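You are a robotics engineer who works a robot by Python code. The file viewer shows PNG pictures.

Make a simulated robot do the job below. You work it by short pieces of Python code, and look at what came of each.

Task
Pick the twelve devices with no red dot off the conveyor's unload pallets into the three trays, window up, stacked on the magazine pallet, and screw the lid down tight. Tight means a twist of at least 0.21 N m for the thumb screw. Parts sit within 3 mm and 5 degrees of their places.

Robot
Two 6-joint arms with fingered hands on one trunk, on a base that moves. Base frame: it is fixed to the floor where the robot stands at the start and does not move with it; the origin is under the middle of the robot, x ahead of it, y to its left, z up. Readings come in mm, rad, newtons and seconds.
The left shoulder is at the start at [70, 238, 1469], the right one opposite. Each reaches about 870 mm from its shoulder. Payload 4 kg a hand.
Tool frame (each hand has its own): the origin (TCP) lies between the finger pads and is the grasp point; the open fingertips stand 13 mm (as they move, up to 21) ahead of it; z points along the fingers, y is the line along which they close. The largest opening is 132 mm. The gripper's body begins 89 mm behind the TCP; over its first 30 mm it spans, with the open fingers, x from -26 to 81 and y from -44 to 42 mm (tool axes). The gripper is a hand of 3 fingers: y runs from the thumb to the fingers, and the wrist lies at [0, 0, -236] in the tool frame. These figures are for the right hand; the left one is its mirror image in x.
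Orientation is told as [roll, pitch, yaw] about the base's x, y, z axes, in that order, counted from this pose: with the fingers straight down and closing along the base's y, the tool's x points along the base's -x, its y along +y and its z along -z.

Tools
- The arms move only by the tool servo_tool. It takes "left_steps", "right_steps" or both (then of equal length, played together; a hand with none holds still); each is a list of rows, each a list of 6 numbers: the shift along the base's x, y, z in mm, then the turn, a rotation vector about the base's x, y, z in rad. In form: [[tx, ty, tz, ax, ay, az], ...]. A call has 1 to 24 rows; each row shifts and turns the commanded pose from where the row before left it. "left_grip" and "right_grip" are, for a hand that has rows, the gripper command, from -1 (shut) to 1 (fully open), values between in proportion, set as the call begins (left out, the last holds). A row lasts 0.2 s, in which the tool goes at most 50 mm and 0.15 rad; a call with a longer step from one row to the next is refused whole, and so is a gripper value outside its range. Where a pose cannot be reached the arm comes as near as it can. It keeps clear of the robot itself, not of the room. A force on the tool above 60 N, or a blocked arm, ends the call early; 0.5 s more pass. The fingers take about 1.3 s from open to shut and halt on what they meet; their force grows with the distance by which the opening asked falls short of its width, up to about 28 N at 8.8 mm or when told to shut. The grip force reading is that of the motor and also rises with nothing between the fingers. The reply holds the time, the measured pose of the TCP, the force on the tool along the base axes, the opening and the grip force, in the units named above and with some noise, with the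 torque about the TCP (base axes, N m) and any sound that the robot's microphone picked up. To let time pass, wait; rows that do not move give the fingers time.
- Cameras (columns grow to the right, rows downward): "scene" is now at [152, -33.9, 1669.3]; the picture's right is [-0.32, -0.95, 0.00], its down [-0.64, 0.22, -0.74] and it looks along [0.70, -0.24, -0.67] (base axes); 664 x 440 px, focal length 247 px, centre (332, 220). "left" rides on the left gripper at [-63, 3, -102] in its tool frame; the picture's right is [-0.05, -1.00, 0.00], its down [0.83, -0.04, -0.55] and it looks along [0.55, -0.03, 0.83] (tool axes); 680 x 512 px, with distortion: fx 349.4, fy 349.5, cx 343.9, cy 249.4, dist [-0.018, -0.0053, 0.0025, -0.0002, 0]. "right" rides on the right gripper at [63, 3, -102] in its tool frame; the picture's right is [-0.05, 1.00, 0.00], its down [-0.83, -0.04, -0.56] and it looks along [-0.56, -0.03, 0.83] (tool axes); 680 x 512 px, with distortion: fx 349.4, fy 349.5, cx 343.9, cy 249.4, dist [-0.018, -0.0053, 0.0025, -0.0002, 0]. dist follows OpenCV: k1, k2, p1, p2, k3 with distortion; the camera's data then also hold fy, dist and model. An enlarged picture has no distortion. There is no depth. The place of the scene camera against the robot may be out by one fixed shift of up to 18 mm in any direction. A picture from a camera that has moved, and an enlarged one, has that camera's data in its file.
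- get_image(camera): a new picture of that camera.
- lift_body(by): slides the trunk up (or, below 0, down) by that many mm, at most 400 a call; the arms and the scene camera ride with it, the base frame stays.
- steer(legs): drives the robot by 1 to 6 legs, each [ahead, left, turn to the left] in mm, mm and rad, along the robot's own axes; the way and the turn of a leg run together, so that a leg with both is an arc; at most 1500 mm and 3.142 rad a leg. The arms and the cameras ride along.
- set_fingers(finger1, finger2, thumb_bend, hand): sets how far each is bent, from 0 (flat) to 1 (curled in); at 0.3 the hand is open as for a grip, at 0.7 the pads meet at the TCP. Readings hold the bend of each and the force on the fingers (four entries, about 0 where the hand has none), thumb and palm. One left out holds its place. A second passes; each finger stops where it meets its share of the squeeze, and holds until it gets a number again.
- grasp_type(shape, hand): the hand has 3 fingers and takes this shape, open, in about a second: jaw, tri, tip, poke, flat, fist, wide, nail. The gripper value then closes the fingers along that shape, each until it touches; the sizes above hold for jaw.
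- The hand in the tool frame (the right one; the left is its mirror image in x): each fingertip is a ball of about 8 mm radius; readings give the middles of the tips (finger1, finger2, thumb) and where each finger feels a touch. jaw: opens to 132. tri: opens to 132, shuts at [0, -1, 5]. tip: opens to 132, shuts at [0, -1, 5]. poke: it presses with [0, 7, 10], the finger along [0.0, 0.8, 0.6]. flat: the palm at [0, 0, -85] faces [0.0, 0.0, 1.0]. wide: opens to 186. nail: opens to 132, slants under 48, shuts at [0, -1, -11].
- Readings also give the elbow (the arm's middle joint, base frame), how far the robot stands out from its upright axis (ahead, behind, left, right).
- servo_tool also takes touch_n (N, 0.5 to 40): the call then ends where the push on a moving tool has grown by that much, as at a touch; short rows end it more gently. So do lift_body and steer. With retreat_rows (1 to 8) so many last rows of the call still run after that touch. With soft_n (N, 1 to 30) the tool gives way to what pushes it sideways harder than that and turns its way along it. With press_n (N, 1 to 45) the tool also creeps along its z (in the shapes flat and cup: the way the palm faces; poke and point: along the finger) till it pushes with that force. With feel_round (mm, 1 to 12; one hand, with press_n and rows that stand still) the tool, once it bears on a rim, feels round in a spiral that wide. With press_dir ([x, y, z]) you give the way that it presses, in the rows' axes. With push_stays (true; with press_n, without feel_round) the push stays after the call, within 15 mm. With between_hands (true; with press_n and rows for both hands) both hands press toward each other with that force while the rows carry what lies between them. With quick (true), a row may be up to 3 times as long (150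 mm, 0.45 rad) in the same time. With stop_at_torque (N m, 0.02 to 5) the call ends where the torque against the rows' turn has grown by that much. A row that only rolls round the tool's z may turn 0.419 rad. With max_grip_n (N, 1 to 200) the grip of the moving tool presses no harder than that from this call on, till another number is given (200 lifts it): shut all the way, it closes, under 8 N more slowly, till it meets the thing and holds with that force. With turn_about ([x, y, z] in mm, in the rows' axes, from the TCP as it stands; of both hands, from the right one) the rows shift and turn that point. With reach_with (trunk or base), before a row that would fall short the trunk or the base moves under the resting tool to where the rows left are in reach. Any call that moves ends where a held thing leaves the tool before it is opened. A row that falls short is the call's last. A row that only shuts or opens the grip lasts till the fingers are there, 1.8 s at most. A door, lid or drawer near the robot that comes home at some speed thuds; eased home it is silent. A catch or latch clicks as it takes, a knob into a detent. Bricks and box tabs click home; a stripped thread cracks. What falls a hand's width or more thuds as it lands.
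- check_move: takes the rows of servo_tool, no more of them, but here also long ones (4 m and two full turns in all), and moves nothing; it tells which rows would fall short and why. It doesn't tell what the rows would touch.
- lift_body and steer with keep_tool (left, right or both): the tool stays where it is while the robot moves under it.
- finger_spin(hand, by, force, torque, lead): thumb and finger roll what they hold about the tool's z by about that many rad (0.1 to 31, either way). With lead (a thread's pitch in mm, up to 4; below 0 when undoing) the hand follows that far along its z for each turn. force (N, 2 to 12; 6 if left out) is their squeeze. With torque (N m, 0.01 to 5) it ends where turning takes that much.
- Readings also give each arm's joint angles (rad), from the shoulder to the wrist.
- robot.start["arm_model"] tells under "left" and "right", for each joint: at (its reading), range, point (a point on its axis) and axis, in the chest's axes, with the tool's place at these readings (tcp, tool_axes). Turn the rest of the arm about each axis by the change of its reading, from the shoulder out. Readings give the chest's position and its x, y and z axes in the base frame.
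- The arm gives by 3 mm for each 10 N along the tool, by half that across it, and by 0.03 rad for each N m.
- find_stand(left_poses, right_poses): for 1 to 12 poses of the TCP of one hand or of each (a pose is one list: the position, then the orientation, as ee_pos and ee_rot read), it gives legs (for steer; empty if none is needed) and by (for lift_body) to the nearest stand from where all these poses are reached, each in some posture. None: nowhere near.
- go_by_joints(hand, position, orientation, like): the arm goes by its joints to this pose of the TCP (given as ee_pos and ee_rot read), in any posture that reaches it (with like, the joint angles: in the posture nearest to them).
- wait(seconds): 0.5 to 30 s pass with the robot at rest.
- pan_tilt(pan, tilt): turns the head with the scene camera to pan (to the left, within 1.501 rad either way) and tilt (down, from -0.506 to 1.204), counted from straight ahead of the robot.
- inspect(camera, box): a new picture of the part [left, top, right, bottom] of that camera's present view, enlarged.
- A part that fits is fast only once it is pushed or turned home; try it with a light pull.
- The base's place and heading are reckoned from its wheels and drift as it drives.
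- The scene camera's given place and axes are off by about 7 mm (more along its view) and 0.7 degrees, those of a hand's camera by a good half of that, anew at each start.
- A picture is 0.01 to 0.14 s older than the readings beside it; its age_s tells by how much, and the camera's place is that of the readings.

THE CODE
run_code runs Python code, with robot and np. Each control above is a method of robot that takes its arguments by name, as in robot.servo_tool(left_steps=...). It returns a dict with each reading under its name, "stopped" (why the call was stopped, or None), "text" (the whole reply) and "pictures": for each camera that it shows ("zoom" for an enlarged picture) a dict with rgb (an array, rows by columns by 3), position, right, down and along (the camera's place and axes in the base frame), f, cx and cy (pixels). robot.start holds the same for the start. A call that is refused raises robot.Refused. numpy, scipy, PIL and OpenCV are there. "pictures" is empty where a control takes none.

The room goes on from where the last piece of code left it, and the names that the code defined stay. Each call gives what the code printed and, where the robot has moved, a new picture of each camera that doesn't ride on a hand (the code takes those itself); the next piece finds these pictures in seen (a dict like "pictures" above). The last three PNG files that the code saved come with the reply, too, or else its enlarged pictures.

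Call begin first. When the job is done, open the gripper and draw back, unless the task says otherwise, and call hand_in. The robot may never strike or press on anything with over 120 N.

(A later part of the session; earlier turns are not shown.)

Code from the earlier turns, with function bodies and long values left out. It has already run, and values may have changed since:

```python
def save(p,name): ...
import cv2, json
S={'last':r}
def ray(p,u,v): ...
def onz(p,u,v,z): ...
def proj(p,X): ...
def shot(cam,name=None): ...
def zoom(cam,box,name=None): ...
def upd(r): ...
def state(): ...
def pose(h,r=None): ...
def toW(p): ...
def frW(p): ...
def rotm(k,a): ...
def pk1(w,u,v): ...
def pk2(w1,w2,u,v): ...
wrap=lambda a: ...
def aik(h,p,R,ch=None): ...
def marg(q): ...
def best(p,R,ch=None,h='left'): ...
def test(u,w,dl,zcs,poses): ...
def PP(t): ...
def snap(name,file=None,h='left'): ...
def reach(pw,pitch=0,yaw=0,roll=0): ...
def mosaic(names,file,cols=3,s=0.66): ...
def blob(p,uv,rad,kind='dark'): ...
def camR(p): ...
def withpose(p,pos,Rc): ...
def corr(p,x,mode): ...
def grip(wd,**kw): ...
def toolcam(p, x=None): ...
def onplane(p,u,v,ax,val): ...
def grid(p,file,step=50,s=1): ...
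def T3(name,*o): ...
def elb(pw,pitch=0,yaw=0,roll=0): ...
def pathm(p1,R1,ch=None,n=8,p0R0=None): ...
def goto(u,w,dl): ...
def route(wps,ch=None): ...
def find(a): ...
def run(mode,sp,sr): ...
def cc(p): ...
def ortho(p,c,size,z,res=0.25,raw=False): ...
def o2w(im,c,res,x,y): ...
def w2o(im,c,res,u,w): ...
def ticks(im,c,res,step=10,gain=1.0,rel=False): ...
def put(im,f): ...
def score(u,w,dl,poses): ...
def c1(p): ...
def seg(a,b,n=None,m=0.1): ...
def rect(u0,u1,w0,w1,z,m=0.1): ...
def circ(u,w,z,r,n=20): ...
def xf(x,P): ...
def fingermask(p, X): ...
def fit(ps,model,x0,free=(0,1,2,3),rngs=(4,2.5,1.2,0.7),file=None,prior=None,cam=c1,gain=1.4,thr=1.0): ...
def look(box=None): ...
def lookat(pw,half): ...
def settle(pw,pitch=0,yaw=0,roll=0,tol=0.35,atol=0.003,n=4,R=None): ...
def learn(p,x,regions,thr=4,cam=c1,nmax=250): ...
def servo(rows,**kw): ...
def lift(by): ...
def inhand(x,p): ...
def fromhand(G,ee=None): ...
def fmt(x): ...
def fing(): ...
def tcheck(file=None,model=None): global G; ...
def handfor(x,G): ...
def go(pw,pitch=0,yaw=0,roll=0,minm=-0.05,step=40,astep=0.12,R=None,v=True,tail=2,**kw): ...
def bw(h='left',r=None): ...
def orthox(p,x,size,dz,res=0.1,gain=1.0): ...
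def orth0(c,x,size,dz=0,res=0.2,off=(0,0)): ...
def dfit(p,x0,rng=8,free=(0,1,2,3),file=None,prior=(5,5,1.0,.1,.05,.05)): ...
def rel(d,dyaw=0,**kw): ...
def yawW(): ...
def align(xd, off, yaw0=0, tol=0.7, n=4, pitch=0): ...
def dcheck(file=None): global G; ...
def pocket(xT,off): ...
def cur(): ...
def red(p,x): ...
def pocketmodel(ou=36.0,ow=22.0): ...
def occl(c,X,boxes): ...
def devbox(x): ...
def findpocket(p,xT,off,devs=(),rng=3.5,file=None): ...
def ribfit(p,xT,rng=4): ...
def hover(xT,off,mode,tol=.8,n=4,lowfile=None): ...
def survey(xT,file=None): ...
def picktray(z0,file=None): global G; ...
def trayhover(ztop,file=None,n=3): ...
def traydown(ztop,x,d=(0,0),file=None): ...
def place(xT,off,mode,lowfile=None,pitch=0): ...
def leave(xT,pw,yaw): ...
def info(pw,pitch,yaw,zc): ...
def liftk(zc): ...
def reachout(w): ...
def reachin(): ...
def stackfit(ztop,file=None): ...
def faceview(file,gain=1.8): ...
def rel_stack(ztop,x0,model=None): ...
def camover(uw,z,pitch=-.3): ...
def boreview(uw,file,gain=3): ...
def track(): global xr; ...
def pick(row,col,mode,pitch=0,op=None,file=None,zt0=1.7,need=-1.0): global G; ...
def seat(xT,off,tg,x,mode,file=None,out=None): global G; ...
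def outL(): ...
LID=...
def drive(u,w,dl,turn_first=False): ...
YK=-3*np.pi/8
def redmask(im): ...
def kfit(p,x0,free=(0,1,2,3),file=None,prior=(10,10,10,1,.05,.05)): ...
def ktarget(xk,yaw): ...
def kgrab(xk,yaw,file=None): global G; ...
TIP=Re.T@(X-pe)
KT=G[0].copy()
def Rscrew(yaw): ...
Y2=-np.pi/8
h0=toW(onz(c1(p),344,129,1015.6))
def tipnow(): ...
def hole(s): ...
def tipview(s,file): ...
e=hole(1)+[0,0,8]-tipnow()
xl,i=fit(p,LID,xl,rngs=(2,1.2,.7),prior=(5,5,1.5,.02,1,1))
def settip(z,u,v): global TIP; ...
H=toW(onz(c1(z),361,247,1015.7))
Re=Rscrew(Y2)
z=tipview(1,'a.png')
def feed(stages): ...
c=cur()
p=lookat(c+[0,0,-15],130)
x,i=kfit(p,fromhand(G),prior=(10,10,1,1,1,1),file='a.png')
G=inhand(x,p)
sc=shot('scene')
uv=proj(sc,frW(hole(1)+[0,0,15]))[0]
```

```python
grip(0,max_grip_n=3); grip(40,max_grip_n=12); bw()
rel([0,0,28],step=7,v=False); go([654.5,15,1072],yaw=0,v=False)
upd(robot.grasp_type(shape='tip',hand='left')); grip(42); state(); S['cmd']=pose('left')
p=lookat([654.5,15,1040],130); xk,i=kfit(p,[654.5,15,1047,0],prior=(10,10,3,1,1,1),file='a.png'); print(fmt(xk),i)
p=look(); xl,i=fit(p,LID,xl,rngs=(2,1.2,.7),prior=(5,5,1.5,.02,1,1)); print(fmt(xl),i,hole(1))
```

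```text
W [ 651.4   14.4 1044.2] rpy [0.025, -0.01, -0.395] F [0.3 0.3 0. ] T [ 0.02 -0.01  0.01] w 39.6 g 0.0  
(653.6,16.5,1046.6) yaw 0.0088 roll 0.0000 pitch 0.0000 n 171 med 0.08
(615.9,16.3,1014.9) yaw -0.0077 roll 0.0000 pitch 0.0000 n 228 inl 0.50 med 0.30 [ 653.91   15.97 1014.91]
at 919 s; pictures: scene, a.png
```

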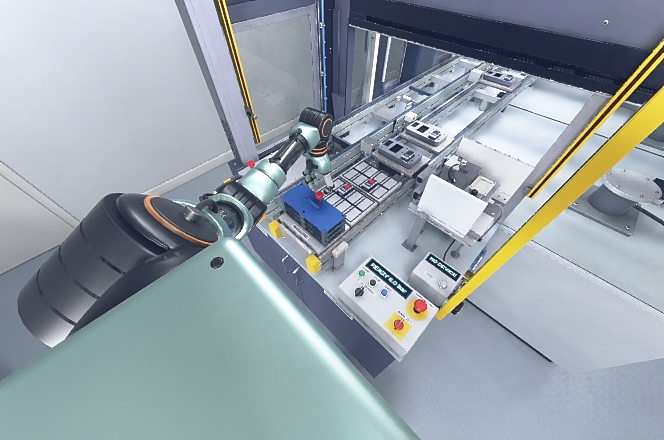

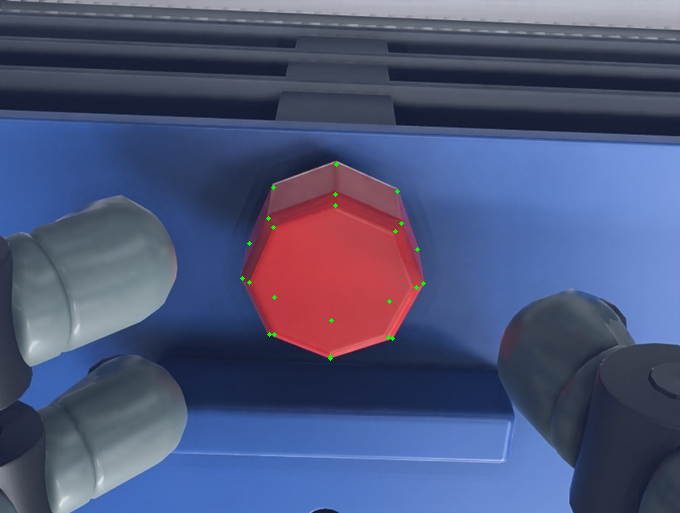

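```python
def ktarget(xk,yaw): return xk[:3]-1.4*np.array([-np.sin(yaw),np.cos(yaw),0])+[0,0,-3.0]
xk=kgrab(xk,0.0)
t0=S['last']['time_s']
r=upd(robot.finger_spin(hand='left',by=12.6,force=6,torque=0.15,lead=1.0)); S['cmd']=pose('left')
print('\n'.join(l for l in r['text'].split('\n') if not l.startswith(('right','chest','head','robot x','stands')))); bw()
state(); p=lookat(xk[:3]-[0,0,8],130); x,i=kfit(p,xk,prior=(10,10,3,1,1,1),file='a.png'); print(fmt(x),i,inhand(x,p)[0])
```

```text
knob (653.5,16.1,1047.7) yaw -0.0018 roll 0.0000 pitch 0.0000 n 169 med 0.06 err [-0.3 -0.3 -0.2]
time_s: 961.7
left_ee_pos: [636.0, -152.4, 1041.9]
left_ee_rot: [0.003, -0.01, 2.846]
left_ft_force: [-0.5, 1.3, -0.1]
left_mean force: [0.02, -0.13, 0.2]
left_torque: [-0.03, 0.03, 0.02]
left_width: 28.4
left_grip_force: 0.1
left_shape: tip
left_bend: [0.61, 0.61, 0.61]
left_finger forces: [0.0, 0.0, 0.1, 0.0, 0.0, 0.1]
left_fingertips: [[-11.4, 22.8, 4.9], [11.7, 21.4, 4.7], [-0.1, -24.4, 4.0]]
left_joint angles: [0.452, 0.661, 0.0, 1.145, 0.588, -1.682, -1.861]
left_elbow: [317.6, -171.3, 1270.7]
trunk travel left (down, up): [-931.0, 9.0]
stops so far: 1
fingers rolled: 12.601
strokes: 5
W [ 653.8   16.9 1041.9] rpy [0.003, -0.01, 3.107] F [-0.8  1.1 -0.1] T [-0.04  0.02  0.02] w 28.4 g 0.1  
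(653.2,16.7,1045.2) yaw 0.1818 roll 0.0000 pitch 0.0000 n 176 med 0.06 [-0.65  0.11 -3.18]
at 962 s; pictures: scene, a.png
```

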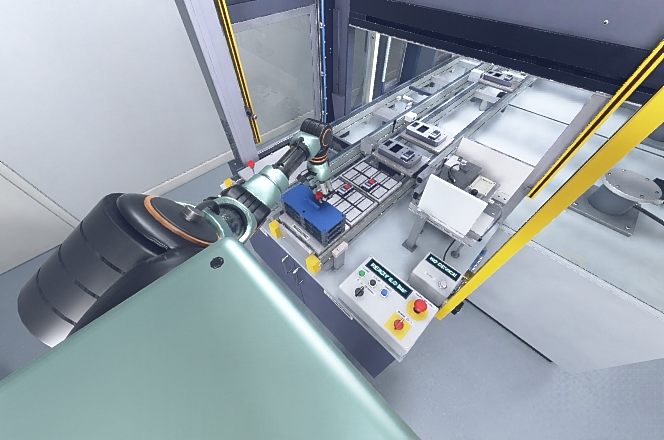

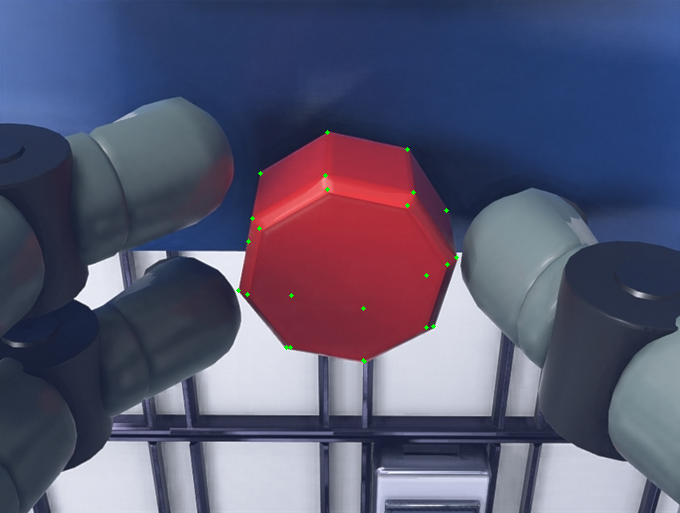

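```python
grip(36); rel([0,0,35],step=7,v=False); go([620,20,1100],yaw=-2.0,v=False); go([590,30,1110],yaw=YK,v=False); print(S['last']['left_joint angles'])
upd(robot.grasp_type(shape='jaw',hand='left')); grip(42,max_grip_n=12); state(); S['cmd']=pose('left')
drive(150,-215,0)
go([585,343,1075],yaw=YK); state(); p=lookat([585,343,1030],130); xk,i=kfit(p,[584.5,343,1039.2,0],file='a.png',prior=(10,10,1,1,1,1)); print(fmt(xk),i)
```

```text
[0.171, 0.99, 0.0, 1.525, 0.977, -1.714, 0.356]
base [ 153.2 -210.3] -0.012 None
W [ 603.6  327.6 1109.3] rpy [0.001, 0.001, -1.185] F [-0.7 -0.1 -0.9] T [ 0.01 -0.03  0.  ] w 42.5 g 0.0  
W [ 583.5  341.1 1074.9] rpy [-0.002, 0.001, -1.179] F [ 0.9 -0.2 -0.4] T [0.01 0.02 0.  ] w 42.5 g 0.0  
(586.9,344.8,1039.6) yaw 0.0012 roll 0.0000 pitch 0.0000 n 162 med 0.07
at 977 s; pictures: scene, a.png
```

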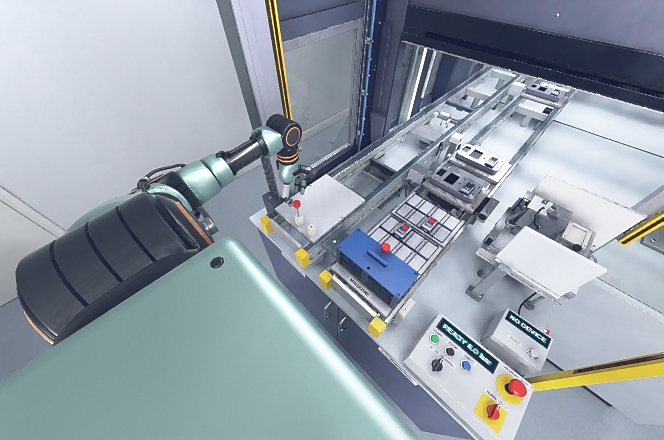

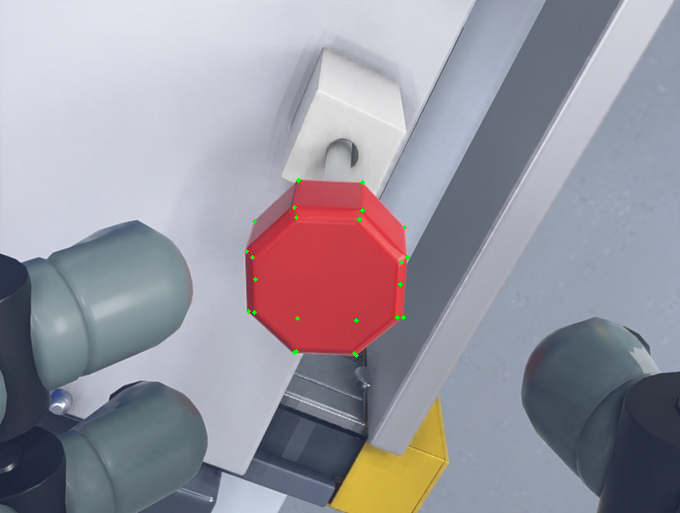

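```python
print(cur(), yawW(), xk, YK, Y2, TIP, KT)
```

```text
[ 583.02  341.51 1075.  ] -1.179 [ 586.93  344.82 1039.56    0.      0.      0.  ] -1.1780972450961724 -0.39269908169872414 [ -0.04  -0.75 111.2 ] [-0.76  1.98 -4.47]
at 977 s; pictures: none, as the robot has not moved
```

```python
state(); p=look(); save(p,'a.png'); z=lookat(xk[:3],60); x_,i_=kfit(z,xk[:4],file='b.png'); print(x_,i_)
print(S['last']['text'])
```

```text
[ 586.89  344.75 1039.89   -0.      0.      0.  ] n 338 med 0.05
time_s: 977.4
left_ee_pos: [651.3, 179.3, 1075.0]
left_ee_rot: [-0.002, 0.001, -1.44]
left_ft_force: [-0.1, 0.1, 0.4]
left_mean force: [-0.12, 0.2, 0.35]
left_torque: [0.0, -0.01, 0.0]
left_width: 42.5
left_grip_force: 0.0
left_shape: jaw
left_bend: [0.57, 0.57, 0.57]
left_finger forces: [0.0, 0.1, 0.0, 0.0, 0.0, 0.0]
left_fingertips: [[-12.3, 28.7, 4.5], [12.1, 29.0, 4.7], [-0.4, -31.4, 3.9]]
left_joint angles: [0.066, 1.021, 0.0, 1.489, 1.018, -1.593, 0.332]
left_elbow: [337.0, 214.6, 1319.5]
right_ee_pos: [266.2, -627.7, 1005.3]
right_ee_rot: [-0.002, -0.003, -0.274]
right_ft_force: [-1.5, 0.8, -0.5]
right_mean force: [0.22, -0.25, -0.34]
right_torque: [0.0, 0.03, 0.0]
right_width: 25.8
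right_grip_force: 0.2
right_shape: jaw
right_bend: [0.62, 0.62, 0.62]
right_finger forces: [0.0, 0.1, 0.0, 0.1, 0.0, 0.0]
right_fingertips: [[12.1, 20.5, 5.3], [-12.5, 20.6, 4.5], [-0.6, -22.0, 4.6]]
right_joint angles: [-0.517, 0.634, 0.0, 2.267, 0.538, -1.637, -1.178]
right_elbow: [-51.5, -648.2, 1248.4]
trunk travel left (down, up): [-931.0, 9.0]
robot x, y, heading: [93.7, -242.8, -0.273]
stands out: [493.0, 251.0, 609.0, 503.0]
chest position: [93.8, -245.3, 1485.1]
chest axes: [[0.9638, -0.2667, -0.0011], [0.2667, 0.9638, -0.0006], [0.0012, 0.0003, 1.0]]
head pan, tilt: [0.798, 0.899]
stops so far: 1
at 977 s; pictures: scene, a.png, b.png
```

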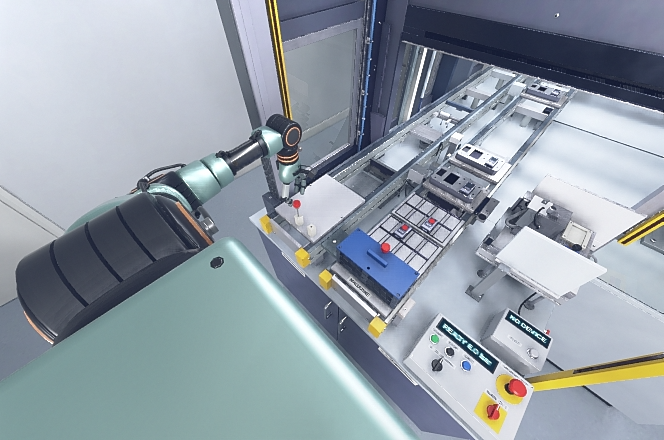

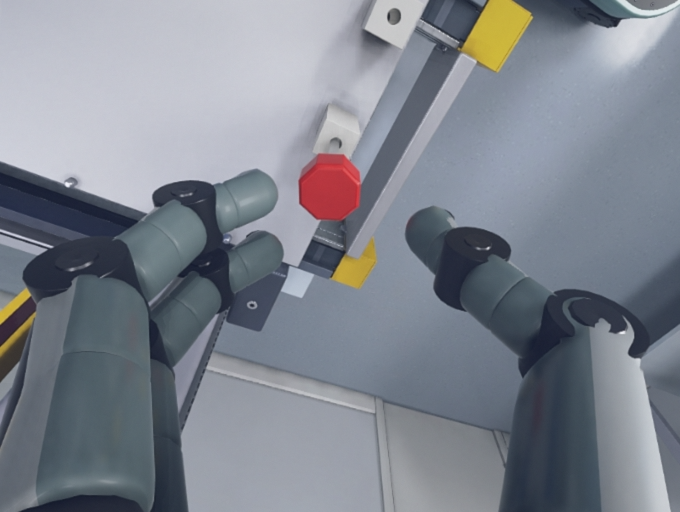

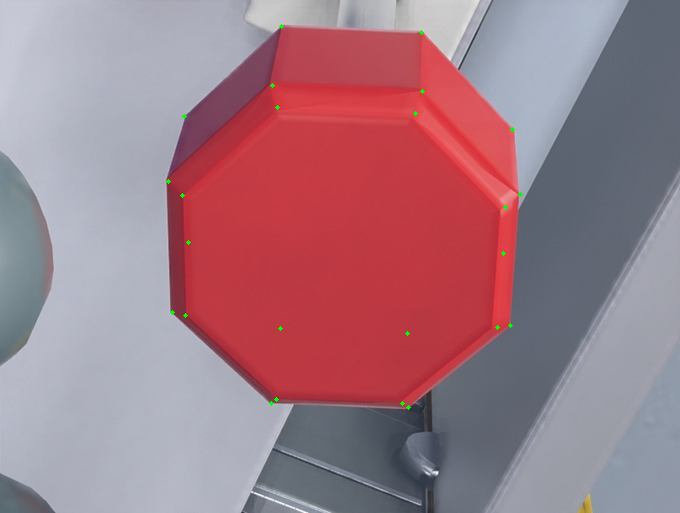

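```python
xk=x_
xk=kgrab(xk,YK+xk[3],file='a.png')
r=grip(0,max_grip_n=12); state(); fing(); bw()
p=lookat(xk[:3]-[0,0,8],130); x_,i_=kfit(p,xk,free=(0,1,2,3,4,5),prior=(10,10,1,1,.03,.03),file='b.png'); print(fmt(x_),i_); G=inhand(x_,p); print(G[0])
```

```text
knob (587.1,344.0,1040.5) yaw 0.0000 roll 0.0000 pitch 0.0000 n 194 med 0.05 err [ 0.   0.5 -0.5]
   tips [[-12.7, 17.7, 4.8], [12.6, 17.6, 5.1], [-0.2, -17.6, 3.6]] ff [3.5, 4.1, 0.0, 0.1, 7.9, 0.0]
W [ 585.6  344.5 1037.4] rpy [-0.002, 0.001, -1.179] F [ 0.4 -0.6 -0.3] T [-0.01  0.02  0.05] w 17.2 g 9.5  
(586.9,344.8,1039.7) yaw 0.0008 roll 0.0073 pitch 0.0175 n 161 med 0.05
[-0.14  1.26 -2.26]
at 983 s; pictures: scene, a.png, b.png
```

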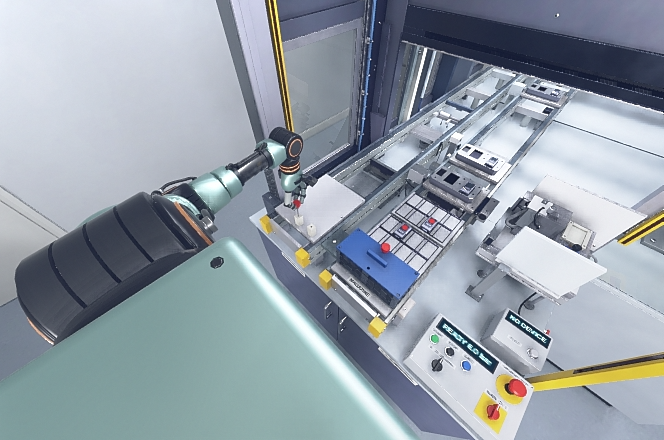

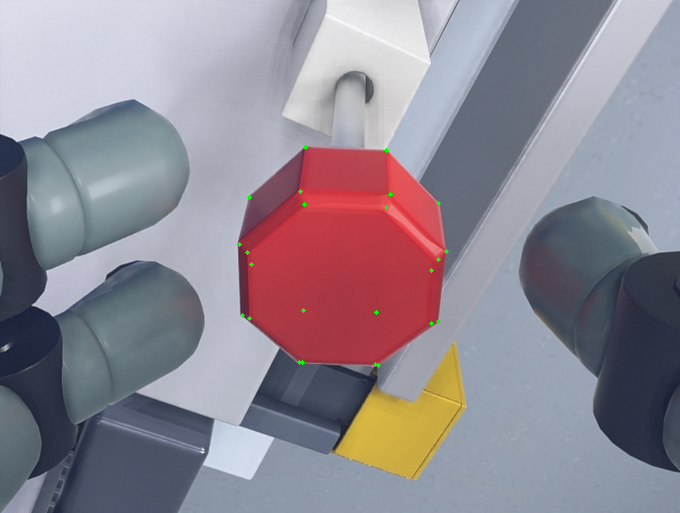

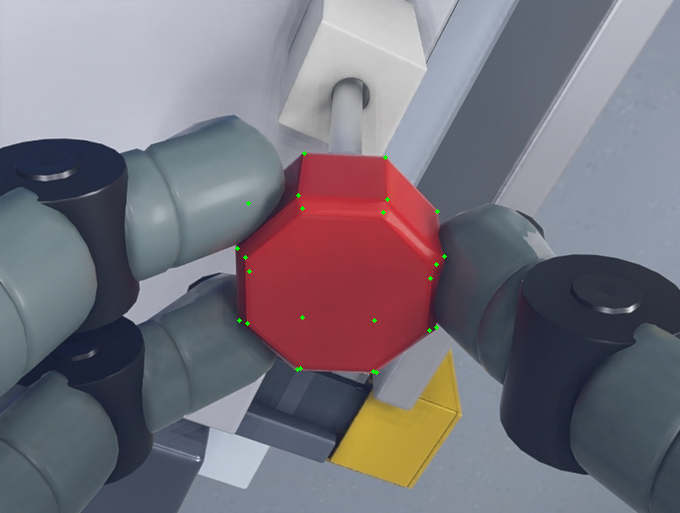

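```python
r=rel([0,0,20],step=2,touch_n=5); fing(); assert not r['stopped']
r=rel([0,0,40],step=3,touch_n=5); fing(); assert not r['stopped']
r=rel([0,0,1150-cur()[2]],step=8); fing()
state(); p=lookat(toW(pose('left')[0]+pose('left')[1]@G[0])-[0,0,8],130)
x_,i_=kfit(p,fromhand(G),free=(0,1,2,3,4,5),prior=(10,10,1,1,.03,.03),file='a.png'); G=inhand(x_,p); print(G[0],i_); KT=G[0].copy()
def settip(z,u,v):
    global TIP
    pe,Re=z['ee']; o,d=ray(c1(z),u,v); o=Re.T@(o-pe); d=Re.T@d; TIP=o+d*(KT[2]+115.7-o[2])/d[2]; print('TIP',TIP)
z=lookat(cur()+[0,0,-100],45); save(z,'b.png')
```

```text
W [ 585.7  343.6 1056.6] rpy [-0.002, 0.001, -1.179] F [ 0.7  0.3 -0.8] T [ 0.06 -0.03  0.  ] w 17.3 g 9.8  
   tips [[-12.7, 17.7, 4.8], [12.6, 17.6, 5.1], [-0.2, -17.6, 3.6]] ff [4.5, 4.6, 0.0, 0.0, 9.3, 0.1]
W [ 585.   345.6 1096.6] rpy [-0.002, 0.001, -1.179] F [ 0.1 -0.3 -0.8] T [-0.01 -0.02  0.01] w 17.3 g 9.8  
   tips [[-12.7, 17.7, 4.8], [12.6, 17.6, 5.1], [-0.2, -17.6, 3.6]] ff [4.5, 4.6, 0.0, 0.1, 9.2, 0.0]
W [ 585.5  342.1 1150. ] rpy [-0.002, 0.001, -1.177] F [ 0.1  0.7 -0.7] T [ 0.   -0.01  0.  ] w 17.3 g 10.2  
   tips [[-12.7, 17.7, 4.8], [12.6, 17.6, 5.1], [-0.2, -17.6, 3.6]] ff [4.6, 4.7, 0.0, 0.1, 9.2, 0.0]
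[-0.36  1.44 -2.55] n 158 med 0.05
at 992 s; pictures: scene, a.png, b.png
```

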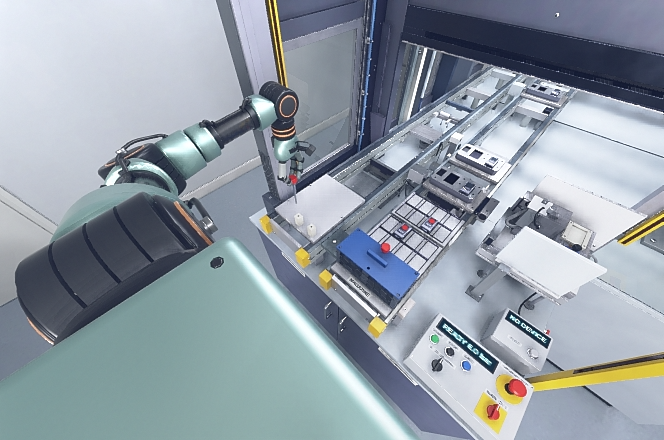

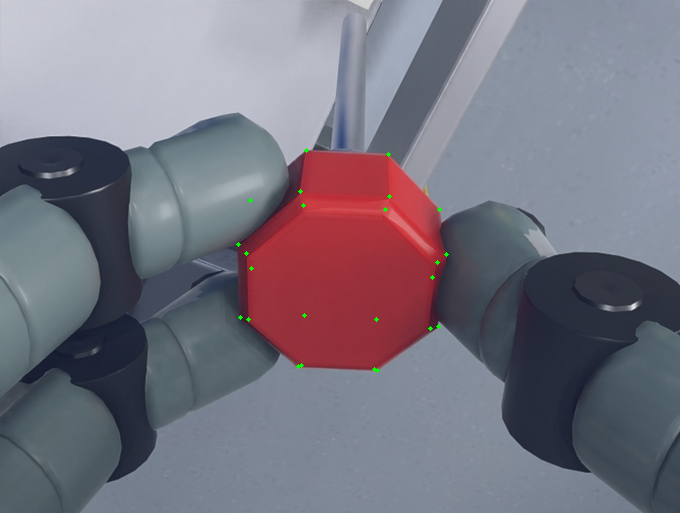

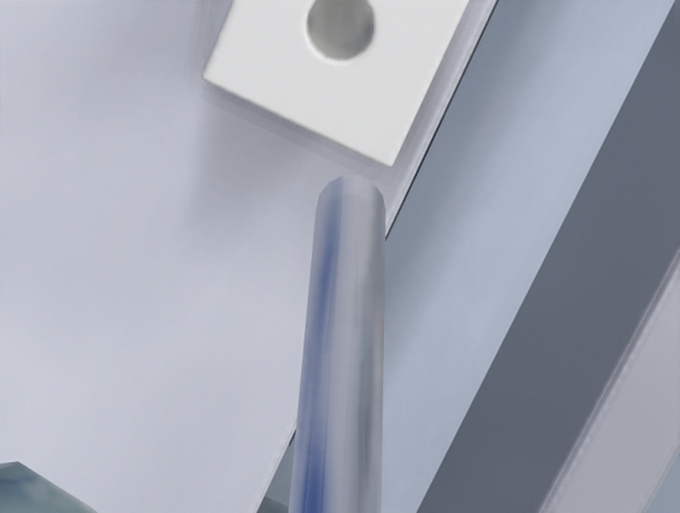

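```python
settip(z,351,209); print(tipnow())
go([580,300,1152],R=Rscrew(YK),step=15); print(tipnow())
print(info([578,16+300,1152],0,Y2,1487) if False else '')
drive(150,-512,0); print(tipnow()); fing()
p=look(); save(p,'a.png')
```

```text
TIP [ -0.47  -0.61 113.15]
[ 584.74  341.7  1036.65]
W [ 580.5  301.7 1152.7] rpy [0.018, -0.003, -1.176] F [ 0.1 -0.6 -0.6] T [-0.01  0.02 -0.01] w 17.3 g 10.2  
[ 582.13  301.52 1039.56]

base [ 152.8 -515.6] 0.003 None
W [ 571.5    6.6 1152.6] rpy [0.017, -0.002, -1.164] F [ 0.1 -0.8 -0.8] T [-0.01 -0.   -0.04] w 17.4 g 12.1  
[ 572.93    6.47 1039.45]
   tips [[-11.9, 15.5, 5.3], [12.6, 17.6, 5.1], [-0.2, -17.6, 3.6]] ff [5.4, 6.3, 0.1, 0.0, 11.3, 0.0]
at 996 s; pictures: scene, a.png
```

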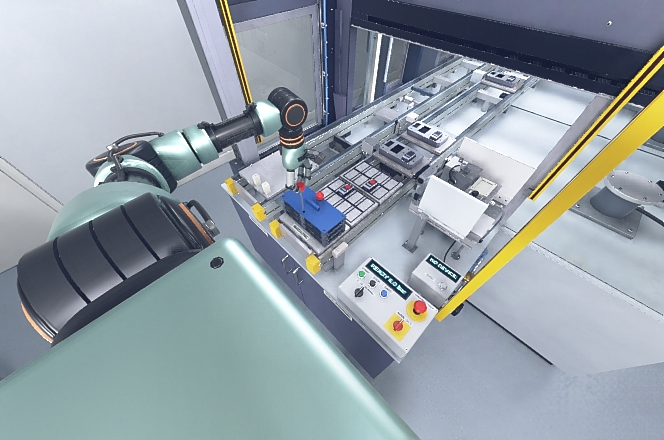

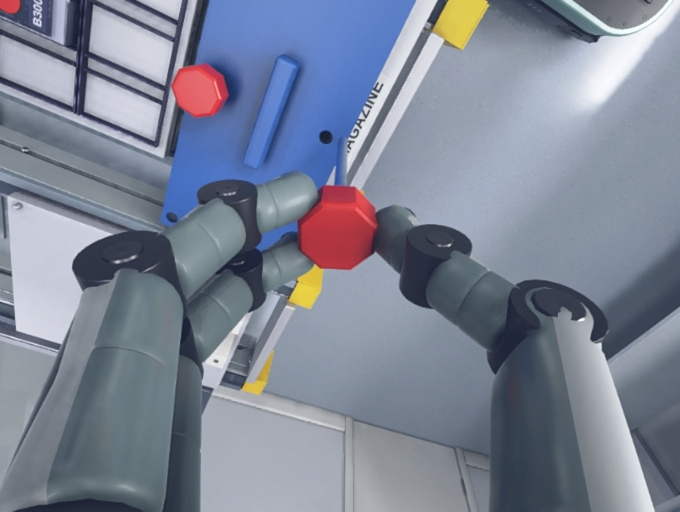

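```python
go([580,12,1152],R=Rscrew(Y2),step=10,astep=.08); fing()
state(); p=lookat(toW(pose('left')[0]+pose('left')[1]@G[0])-[0,0,8],130)
x_,i_=kfit(p,fromhand(G),free=(0,1,2,3,4,5),prior=(10,10,1,1,.03,.03),file='a.png'); G=inhand(x_,p); print(G[0],fmt(x_),i_); KT=G[0].copy()
p=look(); x_,i_=fit(p,LID,xl[:4]+[5,0,0,0],rngs=(8,5,2.5,1.2,.7),file='b.png'); print(fmt(x_),i_)
z=lookat(cur()+[0,0,-110],45); save(z,'c.png')
```

```text
W [ 578.6   13.5 1151.2] rpy [0.014, -0.002, -0.389] F [ 0.6  0.6 -0.3] T [ 0.   -0.01 -0.03] w 17.4 g 11.8  
   tips [[-11.9, 15.5, 5.3], [12.6, 17.6, 5.1], [-0.2, -17.6, 3.6]] ff [5.3, 6.5, 0.1, 0.0, 11.2, 0.1]
[-0.2   1.31 -2.71] (579.3,14.6,1153.9) yaw 0.7819 roll 0.0261 pitch 0.0008 n 151 med 0.04
(616.0,16.8,1017.6) yaw -0.0160 roll 0.0000 pitch 0.0000 n 156 inl 0.46 med 0.36
at 999 s; pictures: scene, a.png, b.png, c.png
```

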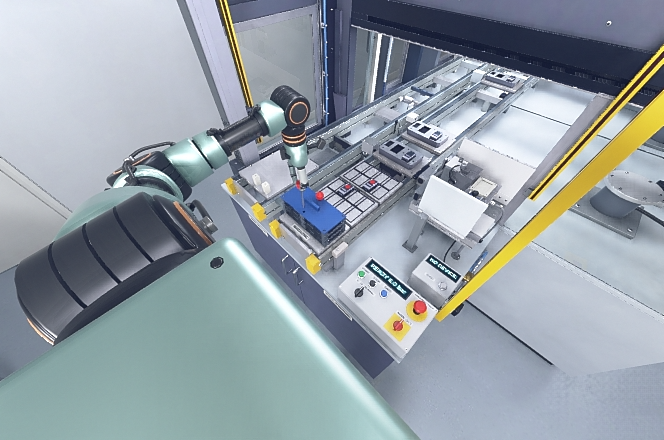

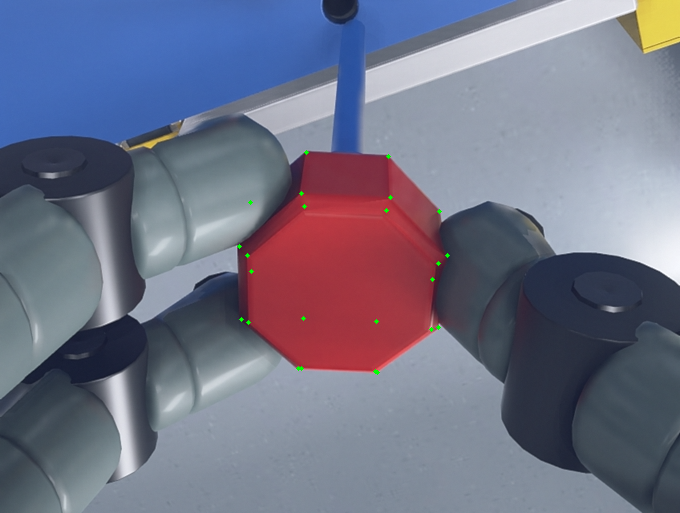

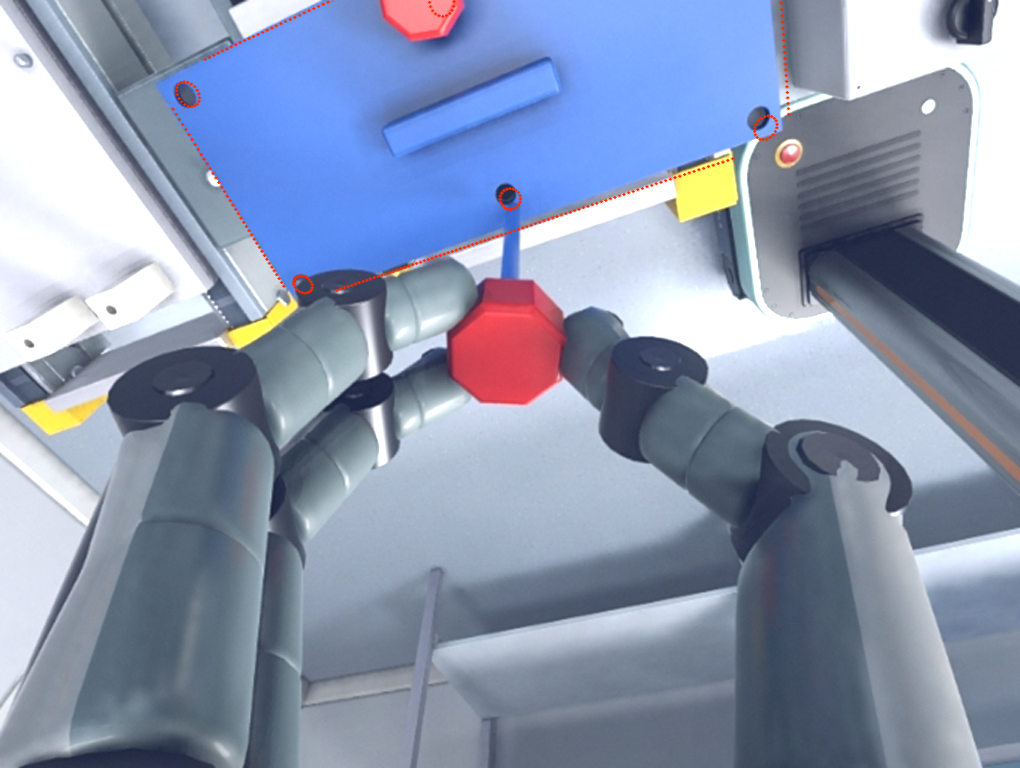

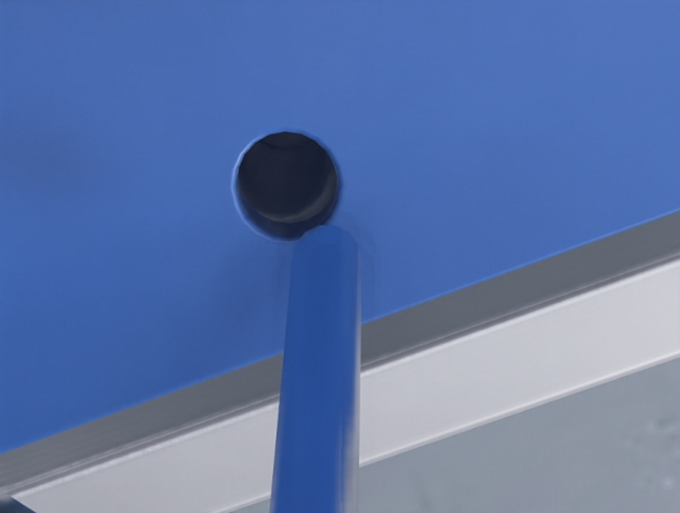

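```python
settip(z,326,258); print('tip',tipnow())
hz=onz(c1(z),287,185,1015.7); print('hole',hz)
for dy in (0.0,0.01,0.02,0.03):
    x_,i_=fit(p,LID,[hz[0]+38,hz[1]+38*dy,1015.7,dy],rngs=(3,2,1.2,.7)); print(fmt(x_),i_)
x_,i_=fit(p,LID,x_[:4],rngs=(2,1.2,.7),file='b.png')
```

```text
TIP [  0.99  -0.49 112.99]
tip [ 578.71   15.1  1038.21]
hole [ 565.06 -131.53 1015.7 ]
(609.9,-132.9,1041.4) yaw -0.0032 roll 0.0000 pitch 0.0000 n 56 inl 0.68 med 0.14
(609.5,-132.9,1040.5) yaw -0.0065 roll 0.0000 pitch 0.0000 n 57 inl 0.68 med 0.16
(608.6,-132.1,1037.7) yaw -0.0045 roll 0.0000 pitch 0.0000 n 59 inl 0.54 med 0.25
(603.7,-132.9,1024.8) yaw -0.0133 roll 0.0000 pitch 0.0000 n 57 inl 0.58 med 0.28
at 999 s; pictures: b.png
```

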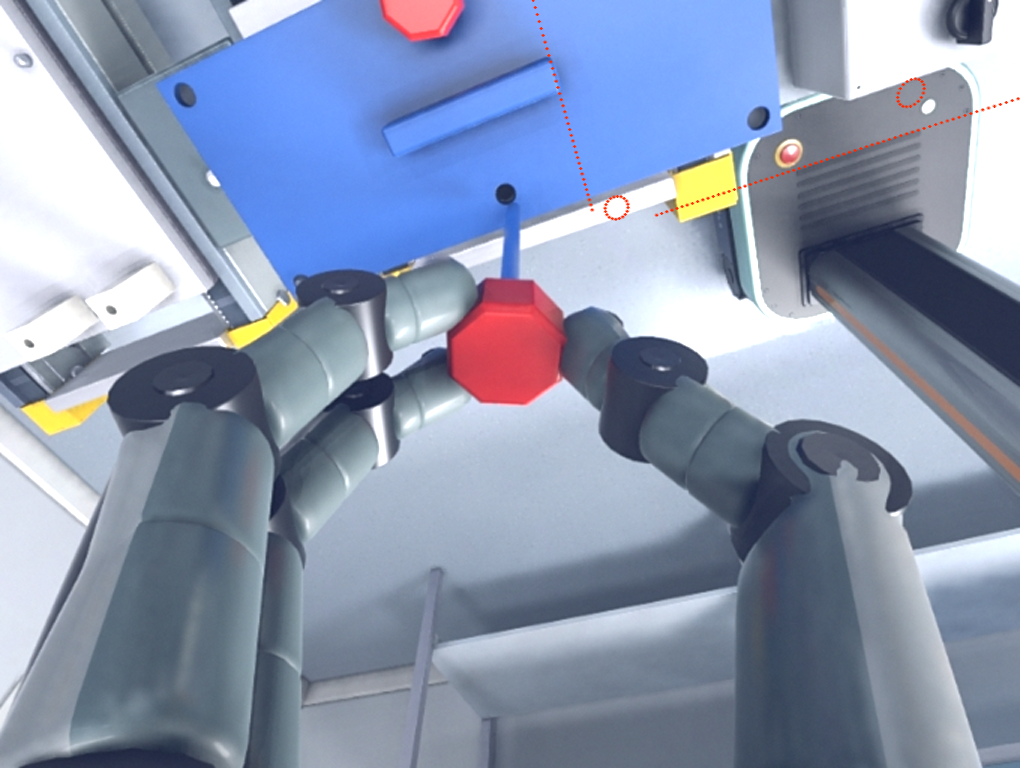

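```python
hz=toW(hz); print('hole',hz)
for dy in (0.0,0.01,0.02,0.03):
    x_,i_=fit(p,LID,[hz[0]+38,hz[1]+38*dy,1015.7,dy],rngs=(3,2,1.2,.7)); print(fmt(x_),i_)
x_,i_=fit(p,LID,[hz[0]+38,hz[1]+.4,1015.7,0.01],rngs=(3,2,1.2,.7),file='b.png')
```

```text
hole [ 579.86   18.73 1015.7 ]
(617.9,19.0,1014.5) yaw -0.0001 roll 0.0000 pitch 0.0000 n 190 inl 0.66 med 0.17
(617.9,19.0,1014.5) yaw -0.0001 roll 0.0000 pitch 0.0000 n 191 inl 0.65 med 0.17
(617.9,19.0,1014.5) yaw -0.0001 roll 0.0000 pitch 0.0000 n 191 inl 0.66 med 0.15
(617.9,19.0,1014.5) yaw -0.0000 roll 0.0000 pitch 0.0000 n 191 inl 0.68 med 0.16
at 999 s; pictures: b.png
```

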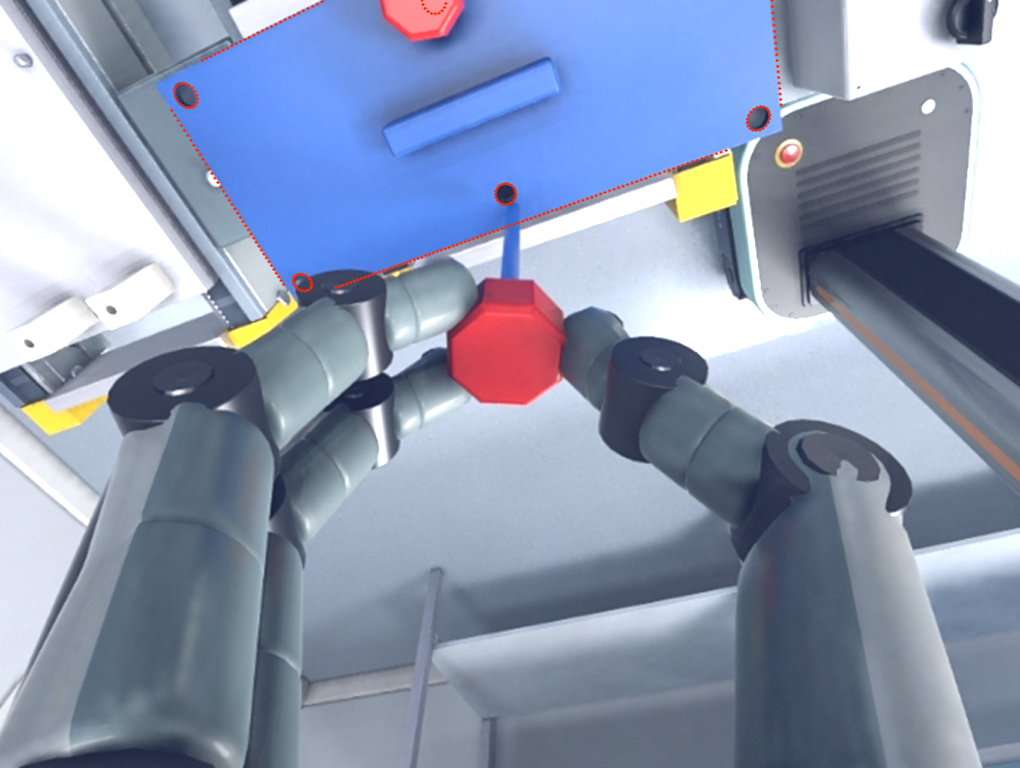

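```python
xl=x_.copy(); xl[2]=1015.5
R=Rscrew(Y2); tgt=hole(-1)+[0,0,6]
go(tgt-toW(R@TIP),R=R,step=4,touch_n=3); state()
e=tgt-tipnow(); print(e); 
if np.abs(e[:2]).max()>.7: rel(e*[.7,.7,0]); 
z=tipview(-1,'a.png')
```

```text
W [ 580.    17.8 1134. ] rpy [0.018, -0.011, -0.393] F [ 0.7  0.1 -0.4] T [ 0.02 -0.03  0.01] w 17.7 g 11.9  
[-0.77 -0.07  0.39]
W [ 579.9   17.7 1134.1] rpy [0.018, -0.011, -0.393] F [-0.4 -0.2 -1.8] T [-0.02 -0.04  0.  ] w 17.7 g 12.1  
tip [ 580.8   19.1 1021.1] hole [ 579.9   19.  1015.5]
at 1003 s; pictures: scene, a.png
```

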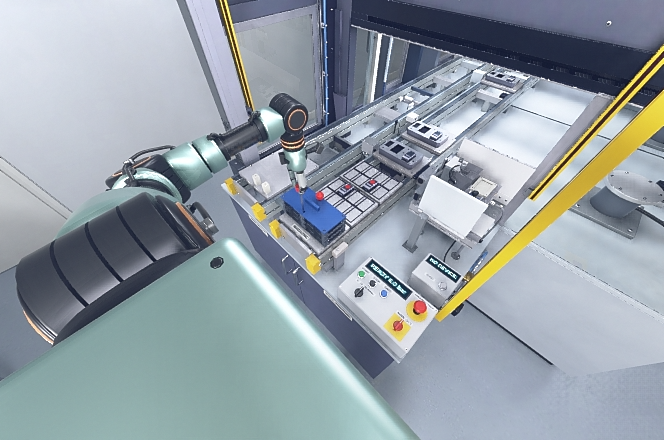

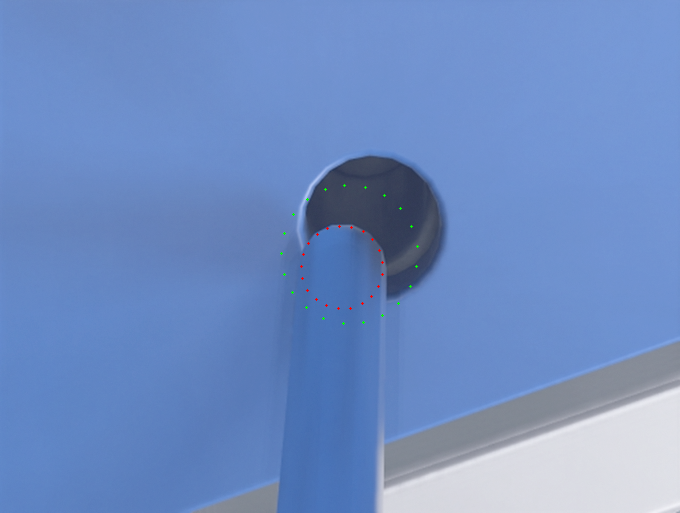

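```python
h=toW(onz(c1(z),372,226,1015.5)); print(h); xl[:2]+=(h-hole(-1))[:2]
settip(z,344,267)
tgt=hole(-1)+[0,0,4]; e=tgt-tipnow(); print(e); rel(e,step=1.5,touch_n=3)
robot.wait(seconds=.5)
z=tipview(-1,'a.png')
```

```text
[ 581.17   16.92 1015.5 ]
TIP [  0.97  -0.64 112.99]
[ 0.42 -2.02 -1.61]
W [ 578.    16.3 1132.9] rpy [0.018, -0.011, -0.393] F [ 0.2 -0.  -0.2] T [ 0.    0.03 -0.04] w 17.7 g 11.8  
tip [ 578.7   17.7 1019.9] hole [ 581.2   16.9 1015.5]
at 1005 s; pictures: scene, a.png
```

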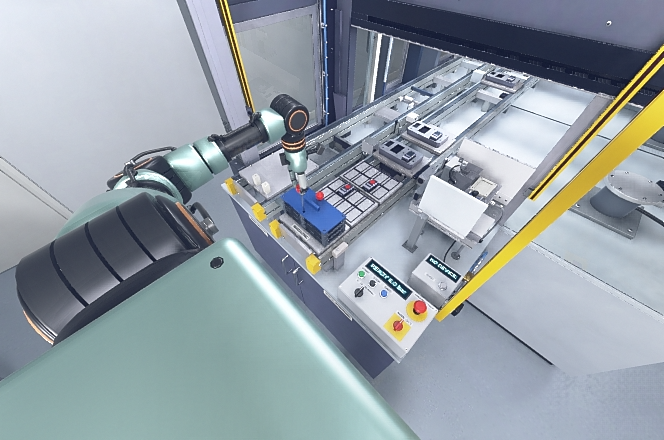

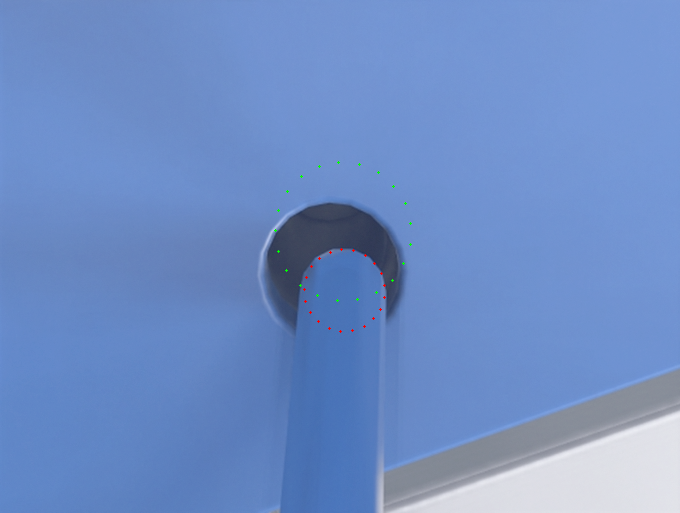

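```python
feed([20,25,25,24]); fing()
state(); p=lookat(toW(pose('left')[0]+pose('left')[1]@G[0])-[0,0,8],130)
x_,i_=kfit(p,fromhand(G),free=(0,1,2,3,4,5),prior=(10,10,1,1,.03,.03),file='a.png'); print(fmt(x_),i_)
save(look(),'b.png')
```

```text
W [ 579.1   17.3 1112.8] rpy [0.018, -0.011, -0.393] F [-0.5  0.1  0.3] T [-0.02  0.05  0.01] w 17.7 g 12.0  
   tip [580.   18.3 999.9] meanF [ 0.  -0.1 -0.3]
W [ 579.9   14.7 1086.9] rpy [0.018, -0.011, -0.393] F [-0.7  0.5 -0.4] T [ 0.01 -0.01 -0.01] w 17.6 g 11.4  
   tip [580.8  15.9 973.9] meanF [ 0.1 -0.2 -0.6]
W [ 580.1   15.9 1061.1] rpy [0.019, -0.01, -0.393] F [-0.1  0.5 -0.6] T [ 0.05 -0.01  0.01] w 17.6 g 11.9  
   tip [580.7  17.3 948.2] meanF [ 0.   0.8 -0. ]
W [ 578.7   17.6 1044.5] rpy [0.018, -0.011, -0.393] F [ 0.9  2.3 -0.6] T [0.01 0.   0.  ] w 17.5 g 11.3 TOUCH in row 13  
   tip [579.5  18.8 931.6] meanF [ 1.2  1.3 -1.5]
   tips [[-11.4, 16.6, 5.6], [12.6, 17.6, 5.1], [-0.2, -17.2, 3.7]] ff [7.8, 8.1, 0.0, 0.0, 10.6, 0.0]
(577.3,21.6,1042.1) yaw 0.8839 roll 0.0500 pitch 0.2041 n 126 med 0.26
at 1021 s; pictures: scene, a.png, b.png
```

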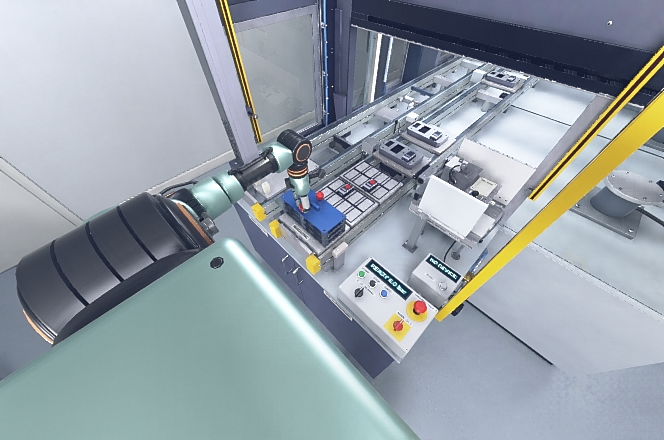

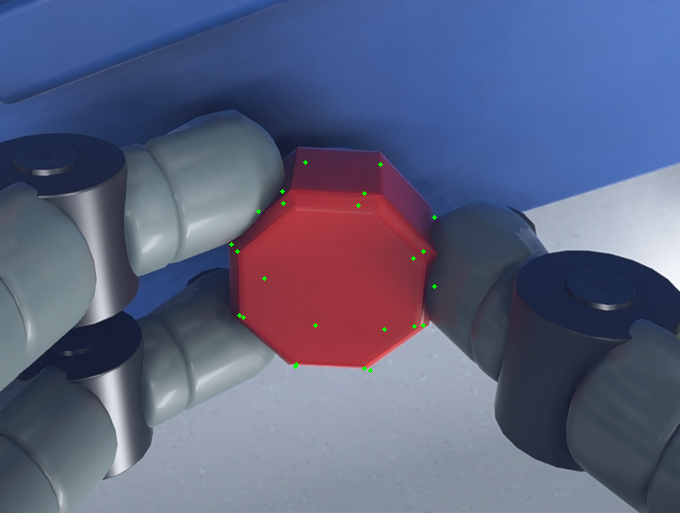

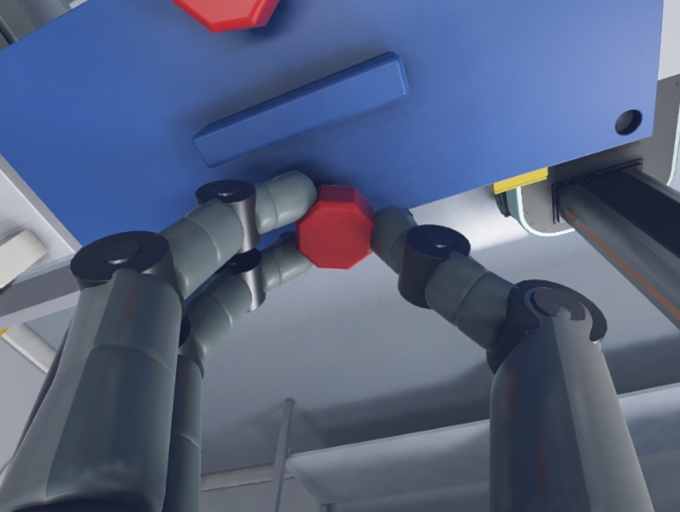

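```python
grip(0,max_grip_n=3); grip(36,max_grip_n=12); state(); bw()
go(cur()+[0,0,25],yaw=Y2,step=5)
print([ (j['range']) for j in robot.start['arm_model']['left']['joints']] if 'joints' in robot.start['arm_model']['left'] else robot.start['arm_model']['left'].keys())
print(S['last']['left_joint angles'], S['last']['chest position'])
state(); p=lookat([579,18,1040],70); save(p,'a.png'); x_,i_=kfit(p,[579,18,1047,np.pi/4],file='b.png'); print(fmt(x_),i_)
```

```text
W [ 579.7   17.5 1045. ] rpy [0.018, -0.011, -0.393] F [-0.4  0.2 -0.9] T [0.02 0.01 0.02] w 35.8 g 0.1  
W [ 579.1   15.7 1070.2] rpy [0.002, -0.004, -0.392] F [-0.3  0.  -0.4] T [-0.   -0.02  0.03] w 35.8 g 0.1  
dict_keys(['at', 'range', 'point', 'axis', 'slides', 'tcp', 'tool_axes'])
[0.075, 0.953, 0.0, 1.562, 0.951, -1.635, 1.168] [16.3, -535.4, 1485.8]
(579.7,19.5,1046.7) yaw 0.7773 roll 0.0000 pitch 0.0000 n 238 med 0.04
at 1025 s; pictures: scene, a.png, b.png
```

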